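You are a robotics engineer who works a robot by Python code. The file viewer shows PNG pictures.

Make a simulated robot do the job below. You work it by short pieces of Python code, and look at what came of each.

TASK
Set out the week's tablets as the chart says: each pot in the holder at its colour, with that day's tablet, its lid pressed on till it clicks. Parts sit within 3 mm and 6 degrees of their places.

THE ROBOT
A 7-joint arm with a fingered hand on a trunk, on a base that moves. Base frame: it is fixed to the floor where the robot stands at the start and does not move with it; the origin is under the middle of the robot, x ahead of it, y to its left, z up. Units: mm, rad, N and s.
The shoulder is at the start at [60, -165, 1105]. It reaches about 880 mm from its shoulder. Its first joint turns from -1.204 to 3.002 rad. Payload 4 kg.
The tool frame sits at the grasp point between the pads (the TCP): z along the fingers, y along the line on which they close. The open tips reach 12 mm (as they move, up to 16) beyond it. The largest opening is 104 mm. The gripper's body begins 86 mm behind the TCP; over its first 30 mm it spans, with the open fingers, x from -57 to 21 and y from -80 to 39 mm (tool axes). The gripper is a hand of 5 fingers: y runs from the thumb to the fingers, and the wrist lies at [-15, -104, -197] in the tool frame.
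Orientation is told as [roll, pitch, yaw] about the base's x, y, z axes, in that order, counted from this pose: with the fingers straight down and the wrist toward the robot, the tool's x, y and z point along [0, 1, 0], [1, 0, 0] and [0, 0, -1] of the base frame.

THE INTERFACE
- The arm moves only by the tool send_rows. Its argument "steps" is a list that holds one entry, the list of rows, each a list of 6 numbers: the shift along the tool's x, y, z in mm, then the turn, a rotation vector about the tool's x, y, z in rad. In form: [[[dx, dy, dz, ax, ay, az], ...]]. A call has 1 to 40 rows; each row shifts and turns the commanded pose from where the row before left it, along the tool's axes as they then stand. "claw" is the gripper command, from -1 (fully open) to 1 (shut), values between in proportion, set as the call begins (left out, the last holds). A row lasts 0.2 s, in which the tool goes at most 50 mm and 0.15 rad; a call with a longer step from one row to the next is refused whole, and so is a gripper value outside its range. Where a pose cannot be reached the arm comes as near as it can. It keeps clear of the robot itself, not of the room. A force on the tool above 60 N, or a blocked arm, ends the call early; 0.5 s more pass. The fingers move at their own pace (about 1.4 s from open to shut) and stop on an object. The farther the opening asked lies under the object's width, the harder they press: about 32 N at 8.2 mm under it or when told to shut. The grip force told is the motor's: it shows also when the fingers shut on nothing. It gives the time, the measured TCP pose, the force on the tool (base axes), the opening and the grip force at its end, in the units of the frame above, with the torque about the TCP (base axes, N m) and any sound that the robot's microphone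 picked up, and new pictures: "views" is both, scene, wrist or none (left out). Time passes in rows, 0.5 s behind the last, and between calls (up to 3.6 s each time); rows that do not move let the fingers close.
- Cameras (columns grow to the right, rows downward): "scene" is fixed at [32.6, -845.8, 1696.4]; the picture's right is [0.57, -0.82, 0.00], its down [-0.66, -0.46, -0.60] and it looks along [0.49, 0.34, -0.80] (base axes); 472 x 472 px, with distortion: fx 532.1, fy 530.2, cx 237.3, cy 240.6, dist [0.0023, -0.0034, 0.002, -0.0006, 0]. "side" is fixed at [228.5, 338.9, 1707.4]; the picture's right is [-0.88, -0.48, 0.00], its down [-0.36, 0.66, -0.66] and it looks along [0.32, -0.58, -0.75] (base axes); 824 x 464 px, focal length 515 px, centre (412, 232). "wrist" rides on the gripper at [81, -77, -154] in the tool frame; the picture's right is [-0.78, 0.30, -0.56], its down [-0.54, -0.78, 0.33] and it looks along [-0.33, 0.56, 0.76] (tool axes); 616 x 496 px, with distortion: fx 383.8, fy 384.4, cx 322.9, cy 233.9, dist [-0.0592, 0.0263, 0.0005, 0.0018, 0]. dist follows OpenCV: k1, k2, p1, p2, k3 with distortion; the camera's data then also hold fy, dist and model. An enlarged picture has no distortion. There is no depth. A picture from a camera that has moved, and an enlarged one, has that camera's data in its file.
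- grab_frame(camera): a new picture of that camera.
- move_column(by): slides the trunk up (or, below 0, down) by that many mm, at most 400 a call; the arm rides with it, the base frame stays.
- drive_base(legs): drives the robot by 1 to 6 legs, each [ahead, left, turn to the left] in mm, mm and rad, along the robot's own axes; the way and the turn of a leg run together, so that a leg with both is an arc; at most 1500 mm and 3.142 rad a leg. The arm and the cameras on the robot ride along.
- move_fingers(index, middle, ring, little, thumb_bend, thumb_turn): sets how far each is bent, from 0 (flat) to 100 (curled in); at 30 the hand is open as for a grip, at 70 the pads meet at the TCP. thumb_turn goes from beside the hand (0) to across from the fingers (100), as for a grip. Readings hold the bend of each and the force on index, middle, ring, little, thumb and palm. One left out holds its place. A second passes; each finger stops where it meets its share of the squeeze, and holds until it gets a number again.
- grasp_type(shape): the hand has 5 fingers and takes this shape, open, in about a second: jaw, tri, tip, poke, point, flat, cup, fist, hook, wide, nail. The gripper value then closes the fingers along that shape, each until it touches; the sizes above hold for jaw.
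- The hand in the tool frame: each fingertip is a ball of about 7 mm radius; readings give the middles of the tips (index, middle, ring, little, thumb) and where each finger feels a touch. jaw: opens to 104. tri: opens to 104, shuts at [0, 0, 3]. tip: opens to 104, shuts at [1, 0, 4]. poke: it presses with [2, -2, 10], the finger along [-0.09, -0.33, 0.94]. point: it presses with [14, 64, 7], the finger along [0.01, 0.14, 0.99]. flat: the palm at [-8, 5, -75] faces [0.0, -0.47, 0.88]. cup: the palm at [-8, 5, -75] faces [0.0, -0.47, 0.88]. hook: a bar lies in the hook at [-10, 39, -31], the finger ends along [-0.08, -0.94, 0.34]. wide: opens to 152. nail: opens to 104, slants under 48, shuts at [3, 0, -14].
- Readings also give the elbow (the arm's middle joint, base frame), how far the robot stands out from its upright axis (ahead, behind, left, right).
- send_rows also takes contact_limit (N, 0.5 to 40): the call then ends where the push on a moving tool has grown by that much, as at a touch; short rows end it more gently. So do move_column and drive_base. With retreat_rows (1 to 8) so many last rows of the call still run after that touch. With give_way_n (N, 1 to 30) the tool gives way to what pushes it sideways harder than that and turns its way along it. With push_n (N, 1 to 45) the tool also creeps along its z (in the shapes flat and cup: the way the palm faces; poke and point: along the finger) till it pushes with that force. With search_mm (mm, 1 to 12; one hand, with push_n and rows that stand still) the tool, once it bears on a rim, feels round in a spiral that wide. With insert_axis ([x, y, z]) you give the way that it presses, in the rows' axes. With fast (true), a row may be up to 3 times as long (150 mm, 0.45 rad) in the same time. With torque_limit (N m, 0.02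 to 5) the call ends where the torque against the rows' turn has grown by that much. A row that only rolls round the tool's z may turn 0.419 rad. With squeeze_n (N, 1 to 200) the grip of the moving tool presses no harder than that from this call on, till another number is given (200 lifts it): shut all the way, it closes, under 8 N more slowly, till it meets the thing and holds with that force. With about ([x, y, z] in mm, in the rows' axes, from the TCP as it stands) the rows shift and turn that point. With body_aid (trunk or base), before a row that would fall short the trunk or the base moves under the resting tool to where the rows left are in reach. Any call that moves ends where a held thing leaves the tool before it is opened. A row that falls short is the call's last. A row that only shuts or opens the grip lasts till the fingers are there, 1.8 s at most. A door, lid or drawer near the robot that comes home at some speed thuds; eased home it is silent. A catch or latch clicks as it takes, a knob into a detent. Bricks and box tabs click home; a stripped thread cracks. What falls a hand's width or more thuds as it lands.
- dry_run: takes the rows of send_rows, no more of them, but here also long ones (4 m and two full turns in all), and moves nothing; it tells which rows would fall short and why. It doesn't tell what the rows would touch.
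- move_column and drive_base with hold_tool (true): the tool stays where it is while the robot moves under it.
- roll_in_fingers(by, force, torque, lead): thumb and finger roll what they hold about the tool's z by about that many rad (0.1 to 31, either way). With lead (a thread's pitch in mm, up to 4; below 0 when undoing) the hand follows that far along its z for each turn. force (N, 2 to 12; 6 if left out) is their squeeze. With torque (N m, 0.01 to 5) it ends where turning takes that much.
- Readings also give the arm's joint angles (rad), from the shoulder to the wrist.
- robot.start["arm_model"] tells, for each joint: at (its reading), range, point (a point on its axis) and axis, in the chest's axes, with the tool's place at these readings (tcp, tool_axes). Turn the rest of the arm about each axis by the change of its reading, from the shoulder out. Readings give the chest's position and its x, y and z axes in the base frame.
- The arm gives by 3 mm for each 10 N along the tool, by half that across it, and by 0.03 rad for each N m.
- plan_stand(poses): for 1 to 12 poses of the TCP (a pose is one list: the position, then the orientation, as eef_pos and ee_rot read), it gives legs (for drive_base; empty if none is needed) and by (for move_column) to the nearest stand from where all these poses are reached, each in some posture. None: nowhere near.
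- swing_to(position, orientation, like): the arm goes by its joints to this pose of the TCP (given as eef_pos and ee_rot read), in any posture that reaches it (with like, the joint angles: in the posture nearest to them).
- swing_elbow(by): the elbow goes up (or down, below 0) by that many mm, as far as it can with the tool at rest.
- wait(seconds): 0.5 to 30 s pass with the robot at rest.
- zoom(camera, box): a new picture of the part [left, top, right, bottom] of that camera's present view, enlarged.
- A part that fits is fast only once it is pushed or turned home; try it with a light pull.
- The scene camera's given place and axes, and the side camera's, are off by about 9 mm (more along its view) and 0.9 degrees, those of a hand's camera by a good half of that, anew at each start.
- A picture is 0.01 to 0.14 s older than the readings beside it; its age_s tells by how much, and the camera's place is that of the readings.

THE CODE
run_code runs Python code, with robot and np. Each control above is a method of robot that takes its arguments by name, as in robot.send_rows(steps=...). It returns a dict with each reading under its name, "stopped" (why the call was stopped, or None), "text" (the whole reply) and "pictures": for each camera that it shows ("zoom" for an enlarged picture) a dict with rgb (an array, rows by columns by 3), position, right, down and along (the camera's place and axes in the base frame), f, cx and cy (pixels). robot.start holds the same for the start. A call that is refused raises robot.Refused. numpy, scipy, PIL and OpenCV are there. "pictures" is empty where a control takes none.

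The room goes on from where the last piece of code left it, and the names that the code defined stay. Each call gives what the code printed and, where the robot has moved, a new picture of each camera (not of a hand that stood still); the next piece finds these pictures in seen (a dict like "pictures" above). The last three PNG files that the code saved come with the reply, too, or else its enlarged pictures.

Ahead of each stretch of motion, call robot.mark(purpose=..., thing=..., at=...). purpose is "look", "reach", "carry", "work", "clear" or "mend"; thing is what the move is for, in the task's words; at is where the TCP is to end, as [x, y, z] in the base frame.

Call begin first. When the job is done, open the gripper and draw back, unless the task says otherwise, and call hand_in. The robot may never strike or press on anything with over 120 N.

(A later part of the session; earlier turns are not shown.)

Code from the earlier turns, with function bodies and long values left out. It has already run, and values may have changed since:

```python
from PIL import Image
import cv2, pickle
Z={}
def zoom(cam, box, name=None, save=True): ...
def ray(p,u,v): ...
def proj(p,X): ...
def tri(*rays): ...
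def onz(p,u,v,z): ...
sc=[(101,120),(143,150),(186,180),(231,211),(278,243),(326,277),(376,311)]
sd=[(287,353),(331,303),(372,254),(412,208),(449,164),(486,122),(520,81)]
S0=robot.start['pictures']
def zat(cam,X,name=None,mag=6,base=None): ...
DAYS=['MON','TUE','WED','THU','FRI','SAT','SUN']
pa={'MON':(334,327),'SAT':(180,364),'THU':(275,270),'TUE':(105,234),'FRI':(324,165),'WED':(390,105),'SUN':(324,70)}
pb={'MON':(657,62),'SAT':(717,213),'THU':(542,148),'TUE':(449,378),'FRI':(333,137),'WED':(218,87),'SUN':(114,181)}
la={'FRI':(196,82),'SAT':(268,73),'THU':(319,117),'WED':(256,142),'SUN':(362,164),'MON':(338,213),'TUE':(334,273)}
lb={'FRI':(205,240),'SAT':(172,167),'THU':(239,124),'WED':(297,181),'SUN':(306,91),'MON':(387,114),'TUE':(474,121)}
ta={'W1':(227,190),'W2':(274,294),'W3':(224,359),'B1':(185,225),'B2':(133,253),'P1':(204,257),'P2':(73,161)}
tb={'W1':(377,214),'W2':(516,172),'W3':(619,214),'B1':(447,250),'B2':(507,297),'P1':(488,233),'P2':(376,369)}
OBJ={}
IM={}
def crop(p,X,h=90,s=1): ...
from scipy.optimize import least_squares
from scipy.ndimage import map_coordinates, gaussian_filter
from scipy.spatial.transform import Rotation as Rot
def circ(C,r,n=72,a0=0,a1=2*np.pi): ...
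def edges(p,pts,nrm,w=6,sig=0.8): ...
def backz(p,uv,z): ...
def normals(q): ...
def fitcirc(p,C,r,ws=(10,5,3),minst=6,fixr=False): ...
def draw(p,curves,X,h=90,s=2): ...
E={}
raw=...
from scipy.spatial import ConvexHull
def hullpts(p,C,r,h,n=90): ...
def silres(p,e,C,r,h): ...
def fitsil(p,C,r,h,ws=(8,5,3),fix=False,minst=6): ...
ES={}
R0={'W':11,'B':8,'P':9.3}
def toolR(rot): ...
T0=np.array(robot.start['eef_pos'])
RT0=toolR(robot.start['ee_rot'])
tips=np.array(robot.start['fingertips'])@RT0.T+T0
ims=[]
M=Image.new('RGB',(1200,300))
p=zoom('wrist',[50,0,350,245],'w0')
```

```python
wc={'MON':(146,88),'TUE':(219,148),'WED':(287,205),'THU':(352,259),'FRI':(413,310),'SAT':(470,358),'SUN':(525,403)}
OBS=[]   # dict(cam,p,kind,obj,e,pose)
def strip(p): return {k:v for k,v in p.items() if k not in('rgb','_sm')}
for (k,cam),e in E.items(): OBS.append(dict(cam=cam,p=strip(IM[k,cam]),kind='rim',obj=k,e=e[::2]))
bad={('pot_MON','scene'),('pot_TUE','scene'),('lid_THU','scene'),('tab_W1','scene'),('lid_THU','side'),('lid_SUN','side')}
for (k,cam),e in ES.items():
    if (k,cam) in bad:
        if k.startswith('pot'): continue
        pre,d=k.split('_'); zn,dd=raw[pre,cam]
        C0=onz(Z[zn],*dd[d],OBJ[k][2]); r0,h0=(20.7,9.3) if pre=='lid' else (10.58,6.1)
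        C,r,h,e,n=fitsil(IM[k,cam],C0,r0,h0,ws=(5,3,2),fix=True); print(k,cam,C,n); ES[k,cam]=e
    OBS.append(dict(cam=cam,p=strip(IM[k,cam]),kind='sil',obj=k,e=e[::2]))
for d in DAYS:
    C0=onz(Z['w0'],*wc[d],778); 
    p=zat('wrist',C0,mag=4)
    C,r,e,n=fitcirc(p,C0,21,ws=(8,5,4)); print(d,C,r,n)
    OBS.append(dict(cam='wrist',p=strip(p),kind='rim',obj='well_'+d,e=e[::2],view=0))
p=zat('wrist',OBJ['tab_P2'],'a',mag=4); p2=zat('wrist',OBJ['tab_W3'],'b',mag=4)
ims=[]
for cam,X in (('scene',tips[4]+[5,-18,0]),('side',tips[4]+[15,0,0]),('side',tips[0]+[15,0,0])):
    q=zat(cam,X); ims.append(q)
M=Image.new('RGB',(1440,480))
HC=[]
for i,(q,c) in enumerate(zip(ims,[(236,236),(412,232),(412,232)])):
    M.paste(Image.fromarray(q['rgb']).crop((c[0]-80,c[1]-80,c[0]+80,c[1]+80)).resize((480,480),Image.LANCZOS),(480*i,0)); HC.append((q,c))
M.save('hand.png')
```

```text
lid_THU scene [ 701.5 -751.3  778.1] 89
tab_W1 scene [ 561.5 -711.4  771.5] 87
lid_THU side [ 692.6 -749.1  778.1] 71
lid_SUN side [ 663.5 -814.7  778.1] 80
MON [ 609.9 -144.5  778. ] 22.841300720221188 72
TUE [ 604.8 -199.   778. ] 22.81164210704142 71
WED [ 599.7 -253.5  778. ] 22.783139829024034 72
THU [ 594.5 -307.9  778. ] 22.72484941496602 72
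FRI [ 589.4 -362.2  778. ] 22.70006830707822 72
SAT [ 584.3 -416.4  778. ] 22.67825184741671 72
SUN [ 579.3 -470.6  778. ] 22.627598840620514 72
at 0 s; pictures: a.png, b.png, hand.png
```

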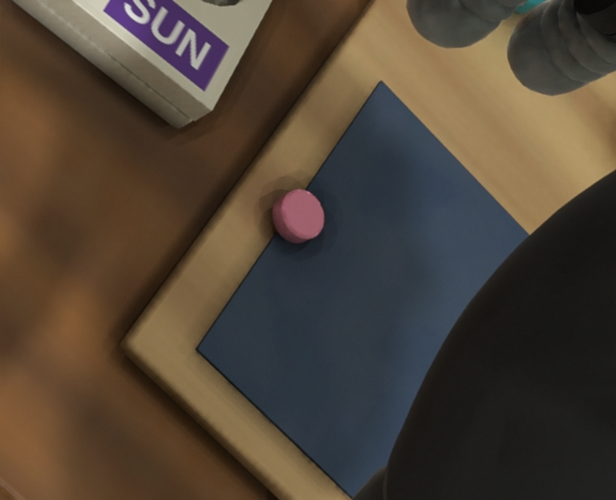

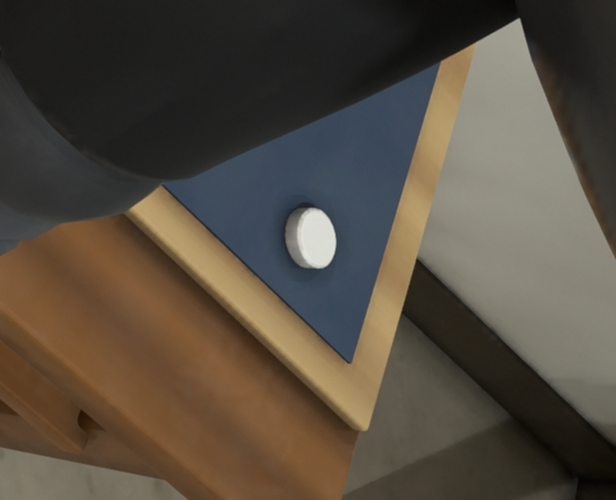

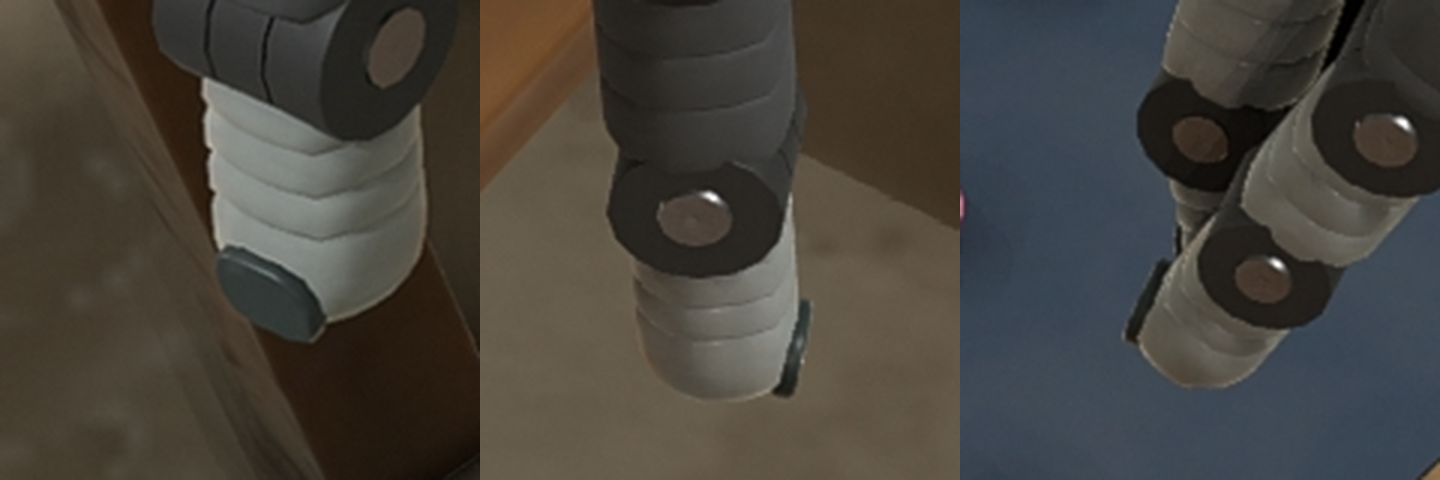

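```python
for k,pp,uv,r0 in (('tab_P2',p,(299,215),9.5),('tab_W3',p2,(314,237),11)):
    C0=onz(pp,*uv,775); C,r,h,e,n=fitsil(pp,C0,r0,6.4,ws=(6,4,3)); print(k,C,r,h,n)
    OBS.append(dict(cam='wrist',p=strip(pp),kind='sil',obj=k,e=e[::2],view=0))
PTS=[dict(cam='scene',p=strip(HC[0][0]),X=tips[4],uv=(262.7,233.3),s=1.5),dict(cam='side',p=strip(HC[1][0]),X=tips[4],uv=(410.3,260.3),s=1.5),dict(cam='side',p=strip(HC[2][0]),X=tips[0],uv=(414.7,260.3),s=1.5)]
def corr(p,c):
    # c: shift (3, camera axes) and rotation (3, camera axes)
    R=np.array([p['right'],p['down'],p['along']]).T
    U,_,Vt=np.linalg.svd(R); R=U@Vt
    q=dict(p); q['position']=np.array(p['position'])+R@c[:3]
    R2=R@Rot.from_rotvec(c[3:]).as_matrix(); q['right'],q['down'],q['along']=R2.T
    return q
def cls(k):
    pre,d=k.split('_')[:2]; return pre if pre!='tab' else 'tab'+d[0]
PAR={}
for c in ('scene','side','wrist'): PAR[c]=np.zeros(6)
for k,v in OBJ.items(): PAR[k]=v[:2].copy()
for c,z,r,h in (('well',779,21,0),('pot',788,20.3,30),('lid',778,20.7,9.3),('tabW',772,10.6,6),('tabB',774,8,7.8),('tabP',772,9,6)): PAR['c_'+c]=np.array([z,r,h],float)
PAR['rin']=np.array([16.6])
def BA(obs,pts,extra=None,verbose=True):
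    keys=list(PAR); sizes=[len(PAR[k]) for k in keys]; idx=np.r_[0,np.cumsum(sizes)]
    def un(x): return {k:x[idx[i]:idx[i+1]] for i,k in enumerate(keys)}
    x0=np.concatenate([PAR[k] for k in keys]).astype(float)
    def res(x):
        P=un(x); out=[]
        for o in obs:
            q=corr(o['p'],P[o['cam']]); 
            if 'v%s'%o.get('view') in P: q=corr(q,P['v%s'%o['view']])
            z,r,h=P['c_'+cls(o['obj'])]; C=np.r_[P[o['obj']],z]
            if o['kind']=='rim':
                if o['obj'].startswith('pot'): r=P['rin'][0]
                X=backz(q,o['e'],z); rr=np.hypot(X[:,0]-C[0],X[:,1]-C[1])-r
                out.append(rr/0.5)
            else: out.append(silres(q,o['e'],C,r,h)/0.9)
        for o in pts:
            q=corr(o['p'],P[o['cam']]); oo,d=ray(q,*o['uv']); out.append(np.cross(o['X']-oo,d)/o['s'])
        for c,s in (('scene',1),('side',1),('wrist',0.55)):
            out.append(P[c]/(s*np.array([6,6,9,.011,.011,.011])))
        for k in keys:
            if k[0]=='v': out.append(P[k]/np.array([.4,.4,.4,.0015,.0015,.0015]))
        out.append((x-x0)*1e-3)
        if extra: out.append(np.atleast_1d(extra(P)))
        return np.concatenate(out)
    s=least_squares(res,x0,x_scale='jac',max_nfev=25)
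    P=un(s.x); cov=np.linalg.pinv(s.jac.T@s.jac); SD=un(np.sqrt(np.diag(cov)))
    PAR.update({k:v.copy() for k,v in P.items()})
    if verbose:
        print('cost',s.cost,len(s.fun))
        for k in keys:
            if k in('scene','side','wrist') or k[0]=='v': print(k,P[k][:3],np.degrees(P[k][3:]).round(2).tolist(),SD[k][:3])
            else: print(k,P[k].round(2).tolist(),SD[k])
    return s
s=BA(OBS,PTS)
```

```text
tab_P2 [ 503.9 -546.3  775. ] 9.479475721249072 6.853884433079379 86
tab_W3 [ 399.8 -801.5  775. ] 11.051111832930452 6.654941388963504 88
cost 79.05776534469574 3139
scene [-6.5 -3.6 -3.5] [0.09, -1.08, 0.28] [2.5 1.6 4.9]
side [ 9.2 -0.7 -2.2] [0.16, 0.22, -0.06] [3.3 1.8 5.7]
wrist [-0.5  7.1  4.4] [-0.9, 0.0, -0.13] [1.3 1.3 1.6]
well_MON [565.55, -171.44] [2.2 2.2]
well_TUE [560.88, -220.72] [2.1 2. ]
well_WED [556.2, -270.09] [2.  1.9]
well_THU [551.48, -319.38] [2.  1.8]
well_FRI [546.78, -368.75] [1.9 1.7]
well_SAT [542.05, -418.02] [1.9 1.7]
well_SUN [537.43, -467.38] [1.9 1.8]
pot_MON [673.8, -57.95] [3.  2.9]
pot_TUE [656.58, 126.37] [3.3 3.7]
pot_WED [863.73, 61.73] [4.2 3.9]
pot_THU [694.49, 10.92] [3.2 3.2]
pot_FRI [790.76, 56.47] [3.8 3.7]
pot_SAT [595.48, -1.24] [2.7 3. ]
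pot_SUN [868.9, 127.25] [4.3 4.2]
lid_MON [571.52, -797.94] [2.6 3.2]
lid_TUE [508.8, -822.62] [2.4 3.2]
lid_WED [600.42, -688.73] [2.5 2.7]
lid_THU [668.71, -729.8] [2.9 3.1]
lid_FRI [631.71, -595.64] [2.5 2.4]
lid_SAT [690.86, -657.17] [2.9 2.8]
lid_SUN [640.41, -794.16] [2.9 3.3]
tab_W1 [533.95, -690.98] [2.2 2.6]
tab_W2 [459.76, -785.74] [2.1 3. ]
tab_W3 [375.15, -776.84] [1.8 2.8]
tab_B1 [473.77, -676.05] [1.9 2.4]
tab_B2 [417.17, -648.29] [1.6 2.2]
tab_P1 [454.07, -709.27] [1.9 2.6]
tab_P2 [471.51, -538.46] [1.6 1.8]
c_well [808.29, 20.54, -0.0] [2.2 0.1 0. ]
c_pot [822.71, 19.67, 28.91] [2.1 0.1 0.2]
c_lid [807.36, 20.13, 9.13] [2.2 0.1 0.2]
c_tabW [800.82, 10.23, 6.09] [2.3 0.1 0.3]
c_tabB [802.35, 7.76, 7.42] [2.2 0.1 0.4]
c_tabP [801.42, 8.81, 5.91] [2.2 0.1 0.4]
rin [16.18] [0.1]
at 0 s; pictures: none, as the robot has not moved
```

```python
def tipcurves(q,tips,rad=7):
    cur=[]
    for t in tips:
        d=t-q['position']; d/=np.linalg.norm(d); a=np.cross(d,[0.3,0.2,1]); a/=np.linalg.norm(a); b=np.cross(d,a)
        an=np.linspace(0,2*np.pi,40)
        cur.append(proj(q,t+rad*(np.outer(np.cos(an),a)+np.outer(np.sin(an),b))))
    return cur
def overlay(p,sets,name=None):
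    im=p['rgb'].copy()
    for cur,col in sets:
        for c in cur:
            for q in c:
                if np.all(np.abs(q)<5000): cv2.circle(im,(int(q[0]),int(q[1])),1,col,-1)
    im=Image.fromarray(im)
    if name: im.save(name+'.png')
    return im
for n,X in (('a',tips[1]),('b',tips[4])):
    q=zat('wrist',X,mag=4); Z['wt'+n]=q
    overlay(q,[(tipcurves(q,tips),(255,0,0)),(tipcurves(corr(q,PAR['wrist']),tips),(0,255,0))],n)
```

```text
at 0 s; pictures: a.png, b.png
```

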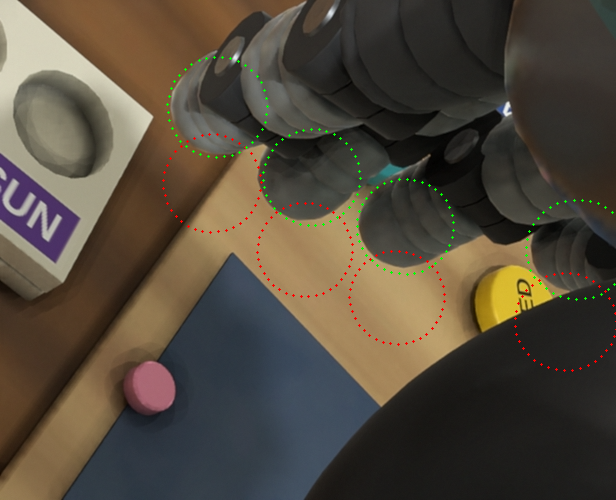

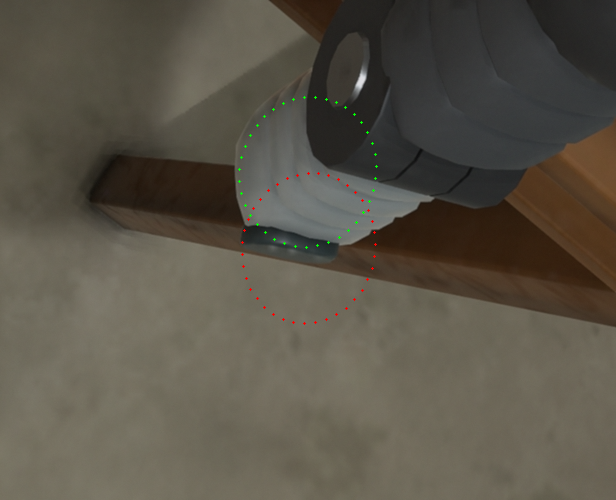

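```python
for X,uv in ((tips[0],(220,108)),(tips[1],(309,172)),(tips[2],(407,220))): PTS.append(dict(cam='wrist',p=strip(Z['wta']),X=X,uv=uv,s=0.8))
PTS.append(dict(cam='wrist',p=strip(Z['wtb']),X=tips[4],uv=(312,172),s=0.9))
s=BA(OBS,PTS)
def C_(p,cam): return corr(p,PAR[cam])
SC=C_(S0['scene'],'scene'); SD=C_(S0['side'],'side')
def T2(a,b,pa_=None,pb_=None): return tri(ray(C_(pa_ or S0['scene'],'scene'),*a),ray(C_(pb_ or S0['side'],'side'),*b))
print('chart top L',T2((236,15),(209,154)),'top R',T2((383,96),(352,67)),'bot L',T2((194,134),(281,274)),'bot R',T2((316,225),(404,180)))
print('holder corners top',T2((104,86),(227,361),Z['sc_holder'],Z['sd_holder']),T2((431,306),(506,44),Z['sc_holder'],Z['sd_holder']),T2((356,378),(599,89),Z['sc_holder'],Z['sd_holder']))
for n,uv in (('tab far right',(433,93)),('tab near right',(594,174)),('near edge',(345,462)),('near edge2',(520,262)),('far left',(79,331))): print(n,onz(SD,*uv,788))
for n,uv in (('near edge',(0,128)),('near edge2',(335,470)),('far left',(170,44)),('cab',(50,104)),('cab',(162,44))): print(n,onz(SC,*uv,788))
for d in ('MON','THU'):
    k='well_'+d; ims=[]
    for cam in ('scene','side'):
        q=C_(IM[k,cam],cam); C=np.r_[PAR[k],PAR['c_well'][0]]
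        ims.append(draw(q,[proj(q,circ(C-[0,0,dz],20.5,50)) for dz in (0,12)],C,h=80,s=4))
    M=Image.new('RGB',(1280,640)); M.paste(ims[0],(0,0)); M.paste(ims[1],(640,0)); M.save('w_'+d+'.png')
```

```text
cost 80.03611842776417 3151
scene [-7.1 -3.  -3.1] [0.09, -1.03, 0.33] [2.4 1.2 4.3]
side [ 8.7 -1.  -1.1] [0.16, 0.27, -0.01] [3.1 1.7 5. ]
wrist [-0.7  7.4  4.7] [-0.92, 0.04, -0.07] [0.6 0.7 1.2]
well_MON [565.59, -172.11] [2.1 1.5]
well_TUE [560.87, -221.36] [2.  1.3]
well_WED [556.12, -270.7] [1.9 1.2]
well_THU [551.34, -319.96] [1.9 1.1]
well_FRI [546.59, -369.29] [1.8 1. ]
well_SAT [541.8, -418.53] [1.8 1.1]
well_SUN [537.13, -467.86] [1.8 1.2]
pot_MON [673.92, -58.81] [2.8 2.2]
pot_TUE [656.94, 125.43] [3.1 3.1]
pot_WED [863.9, 60.58] [4.  3.1]
pot_THU [694.68, 10.0] [3.  2.6]
pot_FRI [790.96, 55.4] [3.6 3. ]
pot_SAT [595.72, -2.03] [2.5 2.4]
pot_SUN [869.15, 126.06] [4.1 3.5]
lid_MON [570.8, -798.29] [2.3 2.7]
lid_TUE [508.08, -822.88] [2.1 2.8]
lid_WED [599.82, -689.17] [2.3 2.2]
lid_THU [668.02, -730.3] [2.7 2.5]
lid_FRI [631.2, -596.17] [2.3 1.9]
lid_SAT [690.24, -657.74] [2.7 2.3]
lid_SUN [639.65, -794.6] [2.6 2.8]
tab_W1 [533.37, -691.34] [2.  2.1]
tab_W2 [459.11, -785.96] [1.9 2.6]
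tab_W3 [374.55, -776.96] [1.6 2.5]
tab_B1 [473.24, -676.35] [1.7 2. ]
tab_B2 [416.7, -648.53] [1.4 1.8]
tab_P1 [453.51, -709.52] [1.7 2.2]
tab_P2 [471.16, -538.82] [1.5 1.3]
c_well [808.13, 20.53, 0.0] [2.1 0.1 0. ]
c_pot [822.55, 19.66, 28.9] [2.1 0.1 0.2]
c_lid [807.19, 20.12, 9.12] [2.2 0.1 0.2]
c_tabW [800.66, 10.22, 6.09] [2.2 0.1 0.3]
c_tabB [802.19, 7.76, 7.42] [2.2 0.1 0.4]
c_tabP [801.26, 8.81, 5.9] [2.2 0.1 0.4]
rin [16.18] [0.1]
chart top L (array([ 948.5, -171.6, 1048.6]), [1.7, 1.7]) top R (array([ 871.6, -574.7, 1050. ]), [4.1, 4.1]) bot L (array([ 803.7, -137.9,  784.4]), [3.6, 3.6]) bot R (array([ 717.6, -544.4,  782.6]), [0.1, 0.1])
holder corners top (array([ 597. , -148.2,  808.5]), [0.1, 0.1]) (array([ 564.3, -498.7,  808.2]), [0.3, 0.3]) (array([ 482. , -489.5,  807.7]), [0.0, 0.0])
tab far right [ 830.8 -936.6  788. ]
tab near right [ 281.3 -803.3  788. ]
near edge [458.1 130.9 788. ]
near edge2 [ 349.  -425.7  788. ]
far left [1076.3  175.5  788. ]
near edge [532.  289.1 788. ]
near edge2 [ 291.1 -827.3  788. ]
far left [1071.   165.4  788. ]
cab [672.4 254.1 788. ]
cab [1057.6  185.4  788. ]
at 0 s; pictures: w_MON.png, w_THU.png
```

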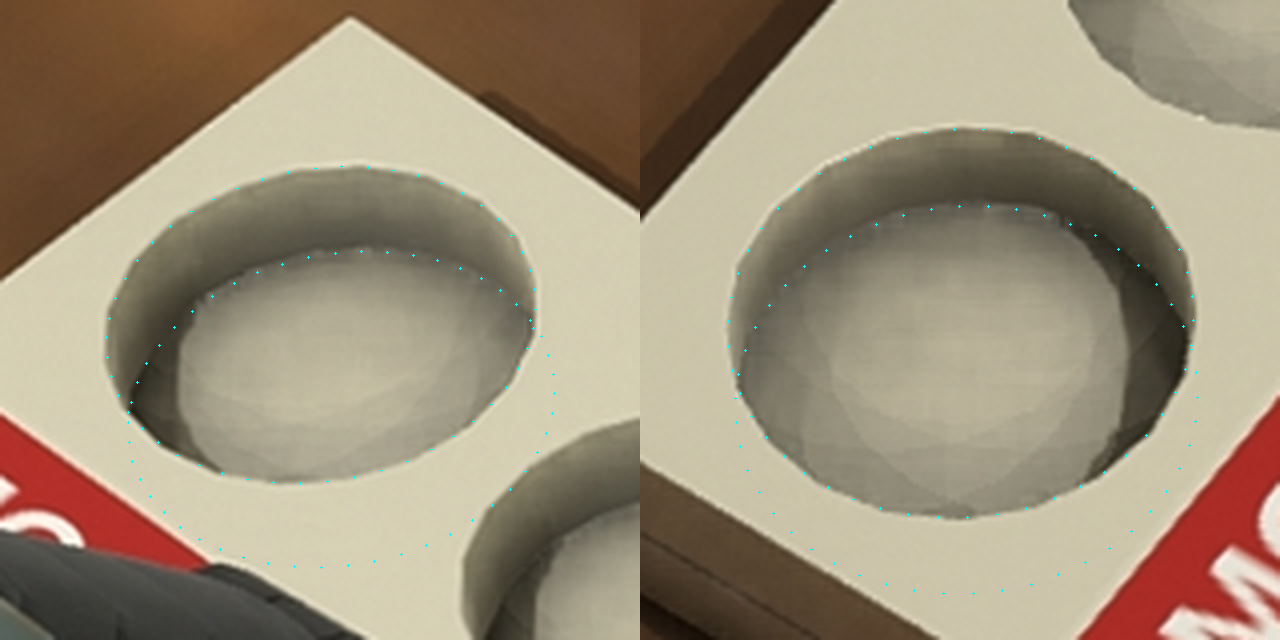

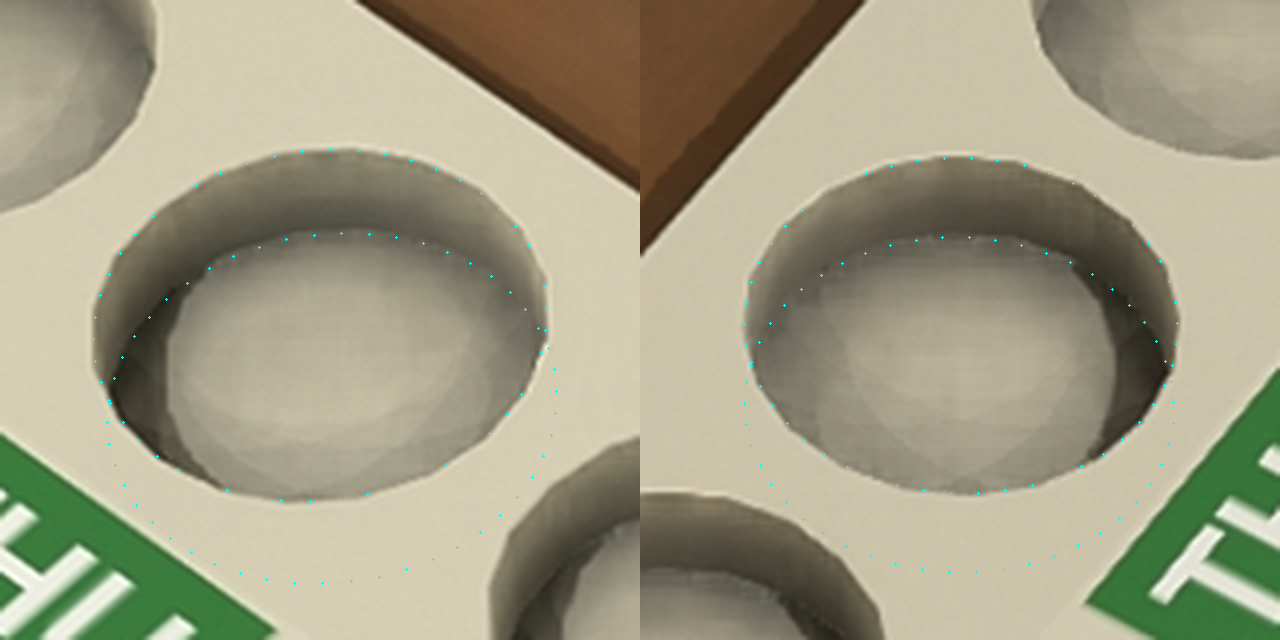

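```python
AM=robot.start['arm_model']
qa=np.array(AM['at']); rng=np.array(AM['range']); Pj=np.array(AM['point']); Aj=np.array(AM['axis']); Aj/=np.linalg.norm(Aj,axis=1)[:,None]
def FK(q):
    R=np.eye(3); t=np.zeros(3); pts=[]
    for i in range(7):
        pts.append(R@Pj[i]+t)
        Ri=Rot.from_rotvec(Aj[i]*(q[i]-qa[i])).as_matrix(); ti=Pj[i]-Ri@Pj[i]
        t=R@ti+t; R=R@Ri
    return R@np.array(AM['tcp'])+t, R@np.array(AM['tool_axes']).T, np.array(pts)
def IK(pos,rot,stand,q0=None):
    bx,by,h,cz=stand; Rb=Rot.from_euler('z',h).as_matrix()
    pc=Rb.T@(np.array(pos)-[bx,by,cz]); Rc=Rb.T@toolR(rot)
    mid=rng.mean(1); half=(rng[:,1]-rng[:,0])/2
    def f(q):
        p,R,_=FK(q); return np.r_[(p-pc),200*Rot.from_matrix(R@Rc.T).as_rotvec(),1.0*((q-mid)/half)**2]
    s=least_squares(f,np.clip(qa if q0 is None else q0,rng[:,0]+.01,rng[:,1]-.01),bounds=(rng[:,0],rng[:,1]))
    p,R,pts=FK(s.x)
    return s.x,np.linalg.norm(s.fun[:6]),(pts@Rb.T+[bx,by,cz])
def P3(k): return np.r_[PAR[k],PAR['c_'+cls(k)][0]]
np.set_printoptions(precision=2)
for stand in [(150,20,0,1106),(130,0,0.3,1156)]:
    print(stand)
    for k,yaw,dz in [('pot_SUN',.4,0),('pot_SUN',.4,70),('pot_WED',.3,70),('pot_TUE',.4,0),('pot_SAT',.2,0),('well_MON',-.1,15),('well_MON',-.1,70),('well_SUN',-.2,15)]:
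        q,e,pts=IK(P3(k)+[0,0,dz],[0,0,yaw],stand); print(k,q,round(e,1),'elbow',pts[3].round(0))
print(robot.plan_stand(poses=[list(P3(k)+[0,0,dz])+[0,0,yaw] for k,yaw,dz in [('pot_SUN',.4,0),('pot_SUN',.4,70),('pot_WED',.3,70),('well_MON',-.1,15),('well_SUN',-.2,15)]])['text'])
print(robot.plan_stand(poses=[list(P3(k)+[0,0,dz])+[0,0,yaw] for k,yaw,dz in [('pot_SUN',.4,0),('pot_SUN',.4,70),('pot_WED',.3,70),('well_MON',-.1,15),('well_SUN',-.2,15),('lid_SUN',-.5,0),('lid_SAT',-.4,0),('lid_TUE',-.5,0),('tab_W3',-.7,0)]])['text'])
zoom('scene',[0,0,200,200],'a'); zoom('side',[0,230,415,464],'b'); zoom('scene',[0,170,300,470],'c')
```

```text
(150, 20, 0, 1106)
pot_SUN [-1.15  2.57  0.85  1.74  0.91 -0.31  1.36] 178.4 elbow [ 483. -313. 1215.]
pot_SUN [-1.15  2.57  0.96  1.7   1.12 -0.39  1.14] 151.2 elbow [ 483. -312. 1217.]
pot_WED [-1.15  2.57  0.93  1.65  1.19 -0.45  1.12] 109.2 elbow [ 483. -312. 1216.]
pot_TUE [ 1.25  0.37 -1.47  1.87  0.7  -1.33  1.13] 0.0 elbow [ 517. -246. 1005.]
pot_SAT [ 1.14  0.73 -1.42  2.26  0.61 -1.47  1.3 ] 0.0 elbow [ 452. -354.  999.]
well_MON [ 0.75  1.24 -1.03  2.43  0.61 -1.38  1.28] 0.0 elbow [ 304. -457. 1021.]
well_MON [-0.71  2.1   0.45  2.47  0.82 -1.01  1.7 ] 0.0 elbow [ 340. -428. 1233.]
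well_SUN [-0.39  0.84  0.74  1.96  0.96 -1.34  0.06] 0.0 elbow [ 140. -403.  901.]
(130, 0, 0.3, 1156)
pot_SUN [ 1.12  0.37 -1.09  1.    0.77 -1.    0.51] 0.0 elbow [ 548. -151. 1026.]
pot_SUN [-1.15  2.57  0.72  1.5   1.24 -0.4   1.18] 78.4 elbow [ 546. -221. 1263.]
pot_WED [ 1.21  0.58 -1.14  1.25  0.85 -1.14  0.64] 0.0 elbow [ 551. -218. 1062.]
pot_TUE [ 0.98  0.64 -1.26  1.91  0.53 -1.35  1.12] 0.0 elbow [ 518. -246. 1003.]
pot_SAT [ 0.71  0.97 -1.11  2.28  0.43 -1.45  1.29] 0.0 elbow [ 449. -354. 1007.]
well_MON [ 0.26  1.54 -0.84  2.43  0.4  -1.17  1.62] 0.0 elbow [ 353. -455. 1138.]
well_MON [-0.45  1.21  0.23  2.51  0.59 -1.44  1.2 ] 0.0 elbow [ 298. -451. 1045.]
well_SUN [-0.49  0.48  1.1   1.95  0.84 -1.38 -0.16] 0.0 elbow [ 163. -341.  894.]
legs: [[225.0, 150.0, 0.0]]
by: 0.0
legs: [[300.0, -150.0, 0.0]]
by: 100.0
at 0 s; pictures: scene, wrist, side, a.png, b.png, c.png
```

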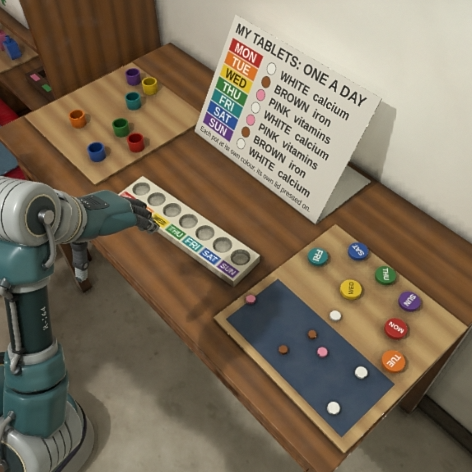

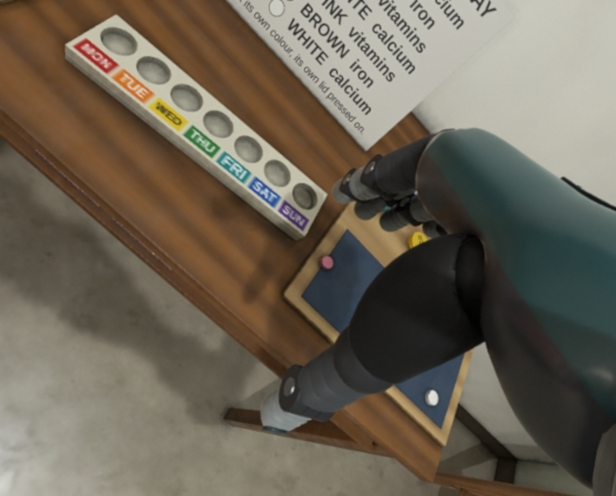

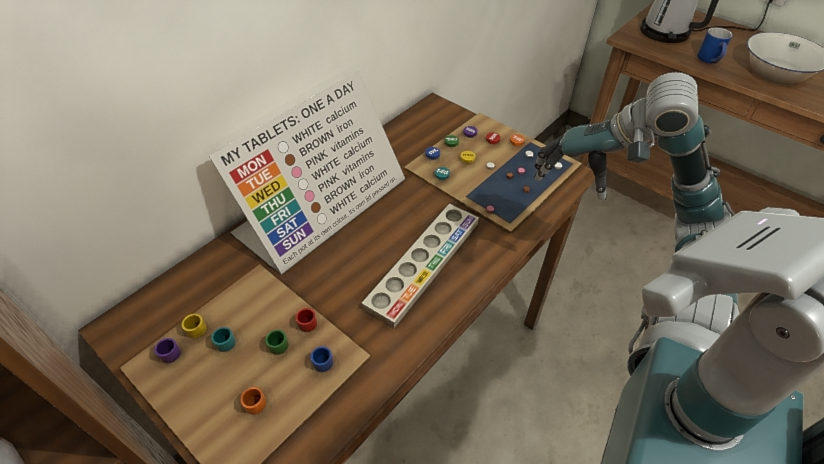

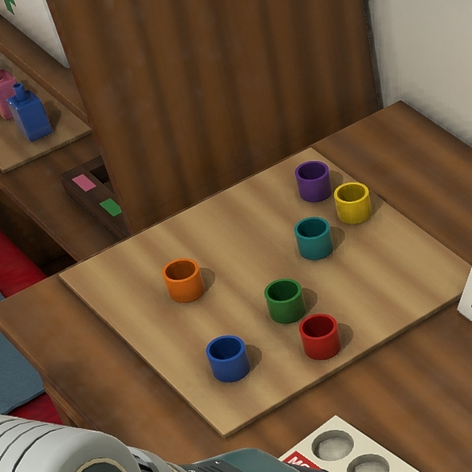

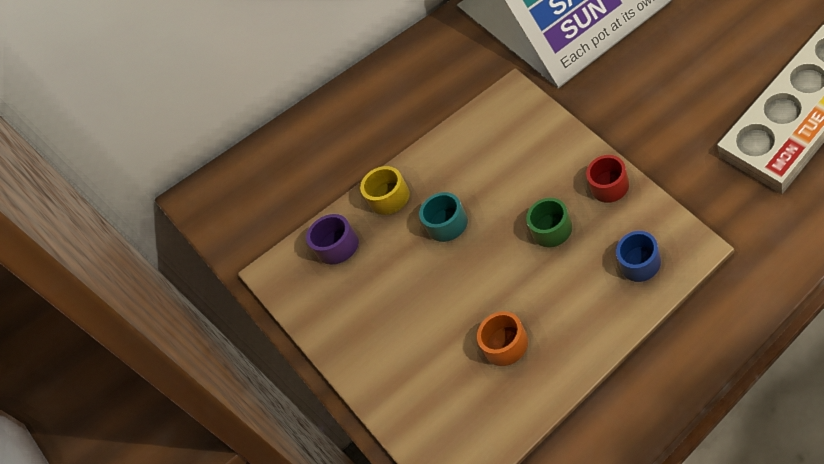

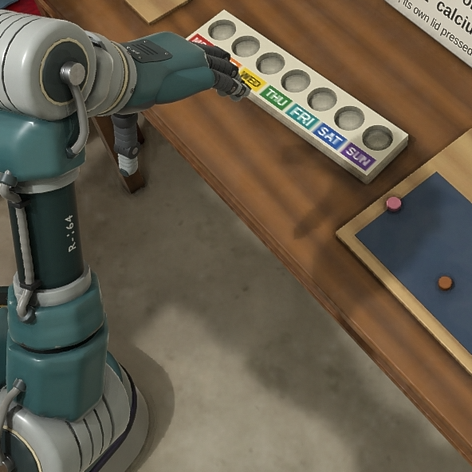

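```python
print(onz(SC,10,172,450),onz(SC,10,172,600))
def IKseq(poses,stand,q0=None,show=True):
    q=qa.copy() if q0 is None else q0
    for name,pos,yaw in poses:
        bx,by,h,cz=stand; Rb=Rot.from_euler('z',h).as_matrix()
        p0,R0_,_=FK(q); p0=Rb@p0+[bx,by,cz]; y0=np.arctan2((Rb@R0_)[1,1],(Rb@R0_)[0,1])
        for a in np.linspace(0.2,1,5): q,e,pts=IK(p0+(np.array(pos)-p0)*a,[0,0,y0+(yaw-y0)*a],stand,q)
        mar=np.minimum(q-rng[:,0],rng[:,1]-q)
        if show: print(name,q,round(e,1),'minmargin',mar.min().round(2),mar.argmin()+1,'elbow',pts[3].round(0))
    return q
for stand in [(160,120,0,1106),(160,130,0,1186)]:
    print(stand)
    IKseq([(k,P3(k)+[0,0,dz],yaw) for k,yaw,dz in [('pot_SAT',.1,0),('well_SAT',-.2,15),('pot_MON',.1,0),('well_MON',-.1,15),('well_MON',-.1,70),('pot_TUE',.3,0),('pot_SUN',.3,0),('pot_SUN',.3,70),('well_SUN',-.2,15),('pot_WED',.2,70)]],stand)
for stand in [(80,-340,0,1106),(70,-330,-.19,1106),(70,-330,-.19,1186)]:
    print(stand)
    IKseq([(k,P3(k)+[0,0,dz],yaw) for k,yaw,dz in [('tab_W3',-.5,0),('well_MON',-.1,15),('tab_P2',-.2,0),('well_SUN',-.1,15),('well_SUN',-.1,70),('lid_SUN',-.3,0),('lid_SAT',-.2,0),('lid_THU',-.3,70),('lid_TUE',-.3,0)]],stand)
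```

```text
[592.78 504.9  450.  ] [525.16 343.64 600.  ]
(160, 120, 0, 1106)
pot_SAT [ 0.93  1.04 -1.2   2.36  0.62 -1.39  1.18] 0.0 minmargin 0.15 4 elbow [ 375. -325. 1001.]
well_SAT [ 0.68  1.91 -1.23  1.81  1.56 -0.38  0.25] 0.0 minmargin 0.66 2 elbow [ 165. -368. 1185.]
pot_MON [ 0.93  1.07 -1.1   2.09  0.77 -1.2   0.92] 0.0 minmargin 0.42 4 elbow [ 368. -331. 1009.]
well_MON [ 0.37  1.62 -0.74  2.36  0.72 -0.94  1.18] 0.0 minmargin 0.16 4 elbow [ 232. -381. 1116.]
well_MON [ 0.45  1.69 -0.63  2.4   0.94 -0.99  1.1 ] 0.0 minmargin 0.12 4 elbow [ 221. -379. 1142.]
pot_TUE [ 1.17  0.64 -1.39  2.06  0.68 -1.35  1.12] 0.0 minmargin 0.45 4 elbow [ 482. -230.  999.]
pot_SUN [ 1.23  0.32 -1.22  1.16  0.86 -1.08  0.54] 0.0 minmargin 0.72 2 elbow [ 532. -129. 1003.]
pot_SUN [ 1.37  0.34 -1.26  1.2   0.98 -1.16  0.56] 0.0 minmargin 0.74 2 elbow [ 541. -136. 1047.]
well_SUN [ 0.91  1.87 -1.39  1.64  1.81 -0.46 -0.1 ] 0.0 minmargin 0.7 2 elbow [ 158. -371. 1160.]
pot_WED [ 1.35  0.48 -1.24  1.3   0.96 -1.19  0.61] 0.0 minmargin 0.82 6 elbow [ 523. -181. 1045.]
(160, 130, 0, 1186)
pot_SAT [ 0.53  0.98 -1.    2.25  0.4  -1.27  1.07] 0.0 minmargin 0.26 4 elbow [ 331. -304. 1017.]
well_SAT [ 0.27  1.79 -1.06  1.68  1.41 -0.14  0.42] 0.0 minmargin 0.77 2 elbow [ 213. -366. 1246.]
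pot_MON [ 0.63  1.01 -0.96  1.99  0.6  -1.09  0.86] 0.0 minmargin 0.52 4 elbow [ 344. -310. 1037.]
well_MON [ 0.25  1.5  -0.83  2.23  0.46 -0.84  1.26] 0.0 minmargin 0.28 4 elbow [ 242. -369. 1155.]
well_MON [ 0.34  1.61 -0.79  2.31  0.64 -0.88  1.21] 0.0 minmargin 0.2 4 elbow [ 233. -371. 1191.]
pot_TUE [ 0.82  0.62 -1.22  1.98  0.46 -1.29  0.96] 0.0 minmargin 0.54 4 elbow [ 435. -213.  996.]
pot_SUN [ 1.08  0.28 -1.16  1.06  0.76 -0.96  0.48] 0.0 minmargin 0.68 2 elbow [ 515. -108. 1037.]
pot_SUN [ 1.2   0.33 -1.2   1.16  0.85 -1.06  0.52] 0.0 minmargin 0.73 2 elbow [ 528. -124. 1076.]
well_SUN [ 0.76  1.74 -1.46  1.51  2.01 -0.26 -0.3 ] 0.0 minmargin 0.83 2 elbow [ 195. -369. 1216.]
pot_WED [ 1.17  0.47 -1.17  1.26  0.83 -1.09  0.58] 0.0 minmargin 0.87 2 elbow [ 509. -168. 1072.]
(80, -340, 0, 1106)
tab_W3 [-0.56  0.5   0.85  2.34  0.67 -1.46  0.3 ] 0.0 minmargin 0.18 4 elbow [  -4. -679.  854.]
well_MON [ 1.41  0.04 -1.67  1.71  0.77 -1.63  1.79] 0.0 minmargin 0.38 6 elbow [ 475. -495. 1052.]
tab_P2 [ 0.58  1.24 -0.98  2.48  0.48 -1.43  1.39] 0.0 minmargin 0.03 4 elbow [ 218. -817. 1008.]
well_SUN [ 1.03  0.98 -1.29  2.3   0.61 -1.5   1.37] 0.0 minmargin 0.21 4 elbow [ 319. -772. 1007.]
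well_SUN [ 1.31  1.   -1.4   2.34  0.8  -1.52  1.42] 0.0 minmargin 0.18 4 elbow [ 333. -777. 1060.]
lid_SUN [ 0.68  1.28 -0.77  1.58  0.99 -0.95  0.63] 0.0 minmargin 0.94 4 elbow [ 219. -823. 1032.]
lid_SAT [ 0.92  1.04 -0.99  1.63  0.82 -1.11  0.8 ] 0.0 minmargin 0.88 4 elbow [ 294. -787. 1005.]
lid_THU [ 1.04  1.22 -0.99  1.66  0.98 -1.16  0.75] 0.0 minmargin 0.84 6 elbow [ 260. -814. 1049.]
lid_TUE [ 0.45  1.78 -0.94  1.9   1.03 -0.54  0.9 ] 0.0 minmargin 0.61 4 elbow [ 126. -836. 1162.]
(70, -330, -0.19, 1106)
tab_W3 [-0.45  0.84  0.5   2.26  0.68 -1.35  0.53] 0.0 minmargin 0.25 4 elbow [ -30. -739.  902.]
well_MON [ 1.36 -0.14 -1.64  1.58  0.72 -1.58  1.65] 0.0 minmargin 0.26 2 elbow [ 431. -495. 1036.]
tab_P2 [ 0.83  1.01 -1.18  2.35  0.52 -1.44  1.27] 0.0 minmargin 0.16 4 elbow [ 192. -802.  982.]
well_SUN [ 1.15  0.76 -1.39  2.16  0.64 -1.45  1.29] 0.0 minmargin 0.35 4 elbow [ 291. -760. 1004.]
well_SUN [ 1.39  0.77 -1.48  2.2   0.82 -1.46  1.35] 0.0 minmargin 0.32 4 elbow [ 304. -766. 1063.]
lid_SUN [ 0.95  0.98 -0.94  1.41  0.94 -1.03  0.51] 0.0 minmargin 0.98 6 elbow [ 216. -800.  999.]
lid_SAT [ 1.06  0.76 -1.08  1.45  0.81 -1.12  0.68] 0.0 minmargin 0.89 6 elbow [ 283. -760.  990.]
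lid_THU [ 1.2   0.91 -1.11  1.48  0.95 -1.18  0.66] 0.0 minmargin 0.83 6 elbow [ 255. -793. 1035.]
lid_TUE [ 0.54  1.38 -0.72  1.79  1.03 -0.88  0.6 ] 0.0 minmargin 0.73 4 elbow [  87. -834. 1049.]
(70, -330, -0.19, 1186)
tab_W3 [-0.45  0.68  0.37  2.13  0.52 -1.19  0.44] 0.0 minmargin 0.38 4 elbow [ -38. -698.  946.]
well_MON [ 0.98 -0.14 -1.49  1.49  0.33 -1.59  1.44] 0.0 minmargin 0.26 2 elbow [ 384. -487. 1002.]
tab_P2 [ 0.44  0.9  -0.96  2.22  0.28 -1.34  1.14] 0.0 minmargin 0.29 4 elbow [ 153. -772.  991.]
well_SUN [ 0.76  0.69 -1.18  2.06  0.38 -1.4   1.13] 0.0 minmargin 0.45 4 elbow [ 250. -735.  994.]
well_SUN [ 1.03  0.74 -1.33  2.14  0.56 -1.44  1.25] 0.0 minmargin 0.37 4 elbow [ 281. -755. 1056.]
lid_SUN [ 0.77  0.88 -0.83  1.3   0.83 -0.91  0.46] 0.0 minmargin 1.1 6 elbow [ 216. -779. 1034.]
lid_SAT [ 0.88  0.67 -0.98  1.34  0.68 -1.01  0.63] 0.0 minmargin 1.0 6 elbow [ 276. -737. 1020.]
lid_THU [ 0.99  0.86 -1.01  1.43  0.82 -1.08  0.65] 0.0 minmargin 0.93 6 elbow [ 250. -780. 1068.]
lid_TUE [ 0.42  1.27 -0.74  1.68  0.89 -0.75  0.63] 0.0 minmargin 0.83 4 elbow [  96. -826. 1092.]
at 0 s; pictures: none, as the robot has not moved
```

```python
LOG=[]
def show(r,extra=()):
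    print('t',r['clock'],'pos',r['eef_pos'],'rot',r['ee_rot'],'F',r['ft_force'],'w',r['gripper_width'],'gf',r['grip_force'],'stopped',r['stopped'])
    for k in extra: print('  ',k,r.get(k))
def keep(r):
    global last; last=r; LOG.append({k:v for k,v in r.items() if k!='pictures'}); return r
robot.mark(purpose='reach',thing='red pot (MON)',at=[674,-59,822])
r=keep(robot.drive_base(legs=[[150,100,0]])); print(r['text'])
r=keep(robot.grasp_type(shape='tri')); print(r['text'])
```

```text
clock: 2.0
eef_pos: [446.4, -308.7, 1068.8]
ee_rot: [0.002, 0.002, 0.0]
ft_force: [0.0, -0.5, -0.9]
wrist_torque: [0.0, -0.02, -0.02]
gripper_width: 103.7
grip_force: 0.1
shape: jaw
bend: [30.0, 30.0, 30.0, 30.0, 30.0, 97.0]
finger forces: [0.0, 0.0, 0.1, 0.0, 0.0, 0.0]
fingertips: [[6.8, 57.8, 2.7], [-12.0, 59.2, 4.1], [-27.4, 59.0, 0.2], [-43.1, 57.3, -19.1], [0.1, -59.2, 1.7]]
joint angles: [-0.243, 1.171, 1.262, 2.227, 1.569, -1.986, 0.295]
elbow: [188.5, -387.0, 991.9]
trunk travel left (down, up): [-600.0, 310.0]
robot x, y, heading: [146.8, 100.8, -0.004]
stands out: [371.0, 240.0, 240.0, 553.0]
chest position: [152.2, 93.7, 1104.1]
chest axes: [[1.0, 0.0001, -0.0007], [-0.0001, 1.0, 0.0038], [0.0007, -0.0038, 1.0]]
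clock: 2.9
eef_pos: [446.5, -308.8, 1068.8]
ee_rot: [0.002, 0.002, 0.0]
ft_force: [0.0, 0.2, -0.1]
wrist_torque: [-0.03, 0.0, 0.0]
gripper_width: 102.0
grip_force: 0.0
shape: tri
bend: [31.0, 30.0, 93.0, 93.0, 30.0, 97.0]
finger forces: [0.1, 0.1, 0.0, 0.0, 0.1, 0.0]
fingertips: [[9.5, 58.1, 2.6], [-8.5, 58.2, 4.2], [-25.2, -6.2, -51.8], [-35.5, -9.0, -57.2], [0.1, -59.2, 1.7]]
joint angles: [-0.243, 1.169, 1.262, 2.227, 1.569, -1.986, 0.295]
elbow: [188.5, -387.0, 991.9]
trunk travel left (down, up): [-600.0, 310.0]
robot x, y, heading: [147.3, 101.1, -0.004]
stands out: [370.0, 240.0, 240.0, 553.0]
chest position: [152.4, 93.8, 1104.1]
chest axes: [[1.0, 0.0, -0.0005], [0.0001, 1.0, 0.004], [0.0005, -0.004, 1.0]]
at 3 s; pictures: scene, wrist, side
```

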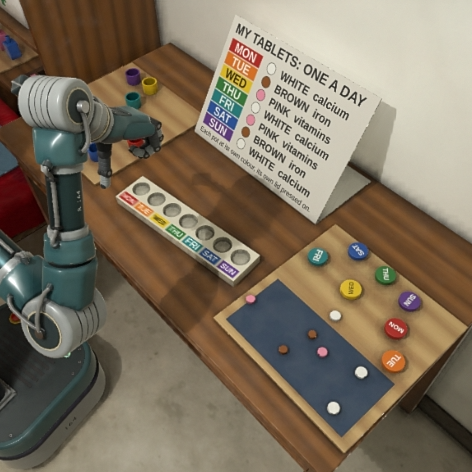

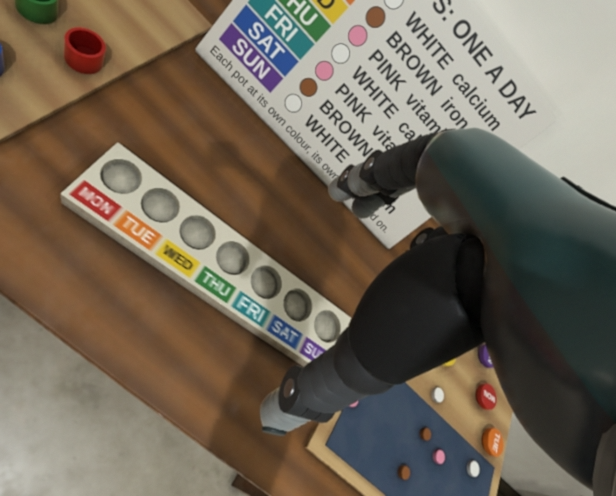

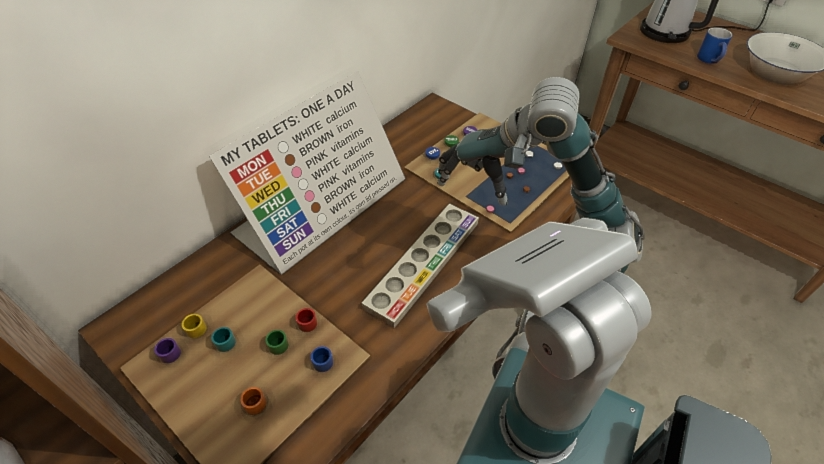

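```python
NV=[0]
def wrist_now():
    return robot.grab_frame(camera='wrist')['pictures']['wrist']
def inview(p,X,m=25):
    u,v=proj(p,X)[0]; H,W=p['rgb'].shape[:2]
    return m<u<W-m and m<v<H-m and np.dot(X-p['position'],p['along'])>0
def zat2(cam,base,X,mag):
    q=C_(base,cam); u,v=proj(q,X)[0]; H,W=base['rgb'].shape[:2]; w=W/mag; h=H/mag
    l=min(max(u-w/2,0),W-w); t=min(max(v-h/2,0),H-h)
    return zoom(cam,[int(round(l)),int(round(t)),int(round(l+w)),int(round(t+h))])
def measure(p,k,C=None,ws=(12,6,3)):
    c=cls(k); z,r,h=PAR['c_'+c]; C=P3(k) if C is None else C
    if c in('well','pot'):
        C,r,e,n=fitcirc(p,C,PAR['rin'][0] if c=='pot' else r,ws=ws,fixr=True); return C,e,n/72,'rim'
    C,r,h,e,n=fitsil(p,C,r,h,ws=ws,fix=True); return C,e,n/90,'sil'
def addview(keys,name='view',minq=0.55):
    W=wrist_now(); NV[0]+=1; v=NV[0]; PAR['v%d'%v]=np.zeros(6); ims=[]
    for k in keys:
        X=P3(k)
        if not inview(C_(W,'wrist'),X,15): print(k,'not in view'); continue
        dist=np.linalg.norm(X-W['position']); mag=float(np.clip(dist/110,1.5,4))
        p=zat2('wrist',W,X,mag); q=C_(p,'wrist')
        try: C,e,ql,kind=measure(q,k)
        except Exception as ex: print(k,ex); continue
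        print(k,(C-X)[:2],round(ql,2))
        if ql>minq: OBS.append(dict(cam='wrist',p=strip(p),kind=kind,obj=k,e=e[::2],view=v))
        ims.append(draw(q,[e],X,h=110,s=1))
    if ims:
        M=Image.new('RGB',(220*min(6,len(ims)),220*((len(ims)+5)//6)))
        for i,im in enumerate(ims): M.paste(im,(220*(i%6),220*(i//6)))
        M.save(name+'.png')
addview(['well_'+d for d in DAYS[:6]]+['pot_MON','lid_MON','lid_TUE','tab_W1','tab_W2','tab_B1','tab_B2','tab_P1'])
```

```text
well_MON [2.56 1.91] 1.0
well_TUE [2.59 2.03] 0.99
well_WED [2.69 2.21] 1.0
well_THU [2.76 2.37] 0.94
well_FRI [2.88 2.62] 0.97
well_SAT [2.96 2.77] 0.97
pot_MON [2.15 1.84] 1.0
lid_MON [3.33 5.56] 0.84
lid_TUE [-6.14  2.09] 0.26
tab_W1 [ 5.59 -0.56] 0.5
tab_W2 [ 4.94 -2.44] 0.5
tab_B1 [3.49 4.56] 0.9
tab_B2 [ 4.76 -2.76] 0.49
tab_P1 [ 4.89 -1.5 ] 0.5
at 3 s; pictures: view.png
```

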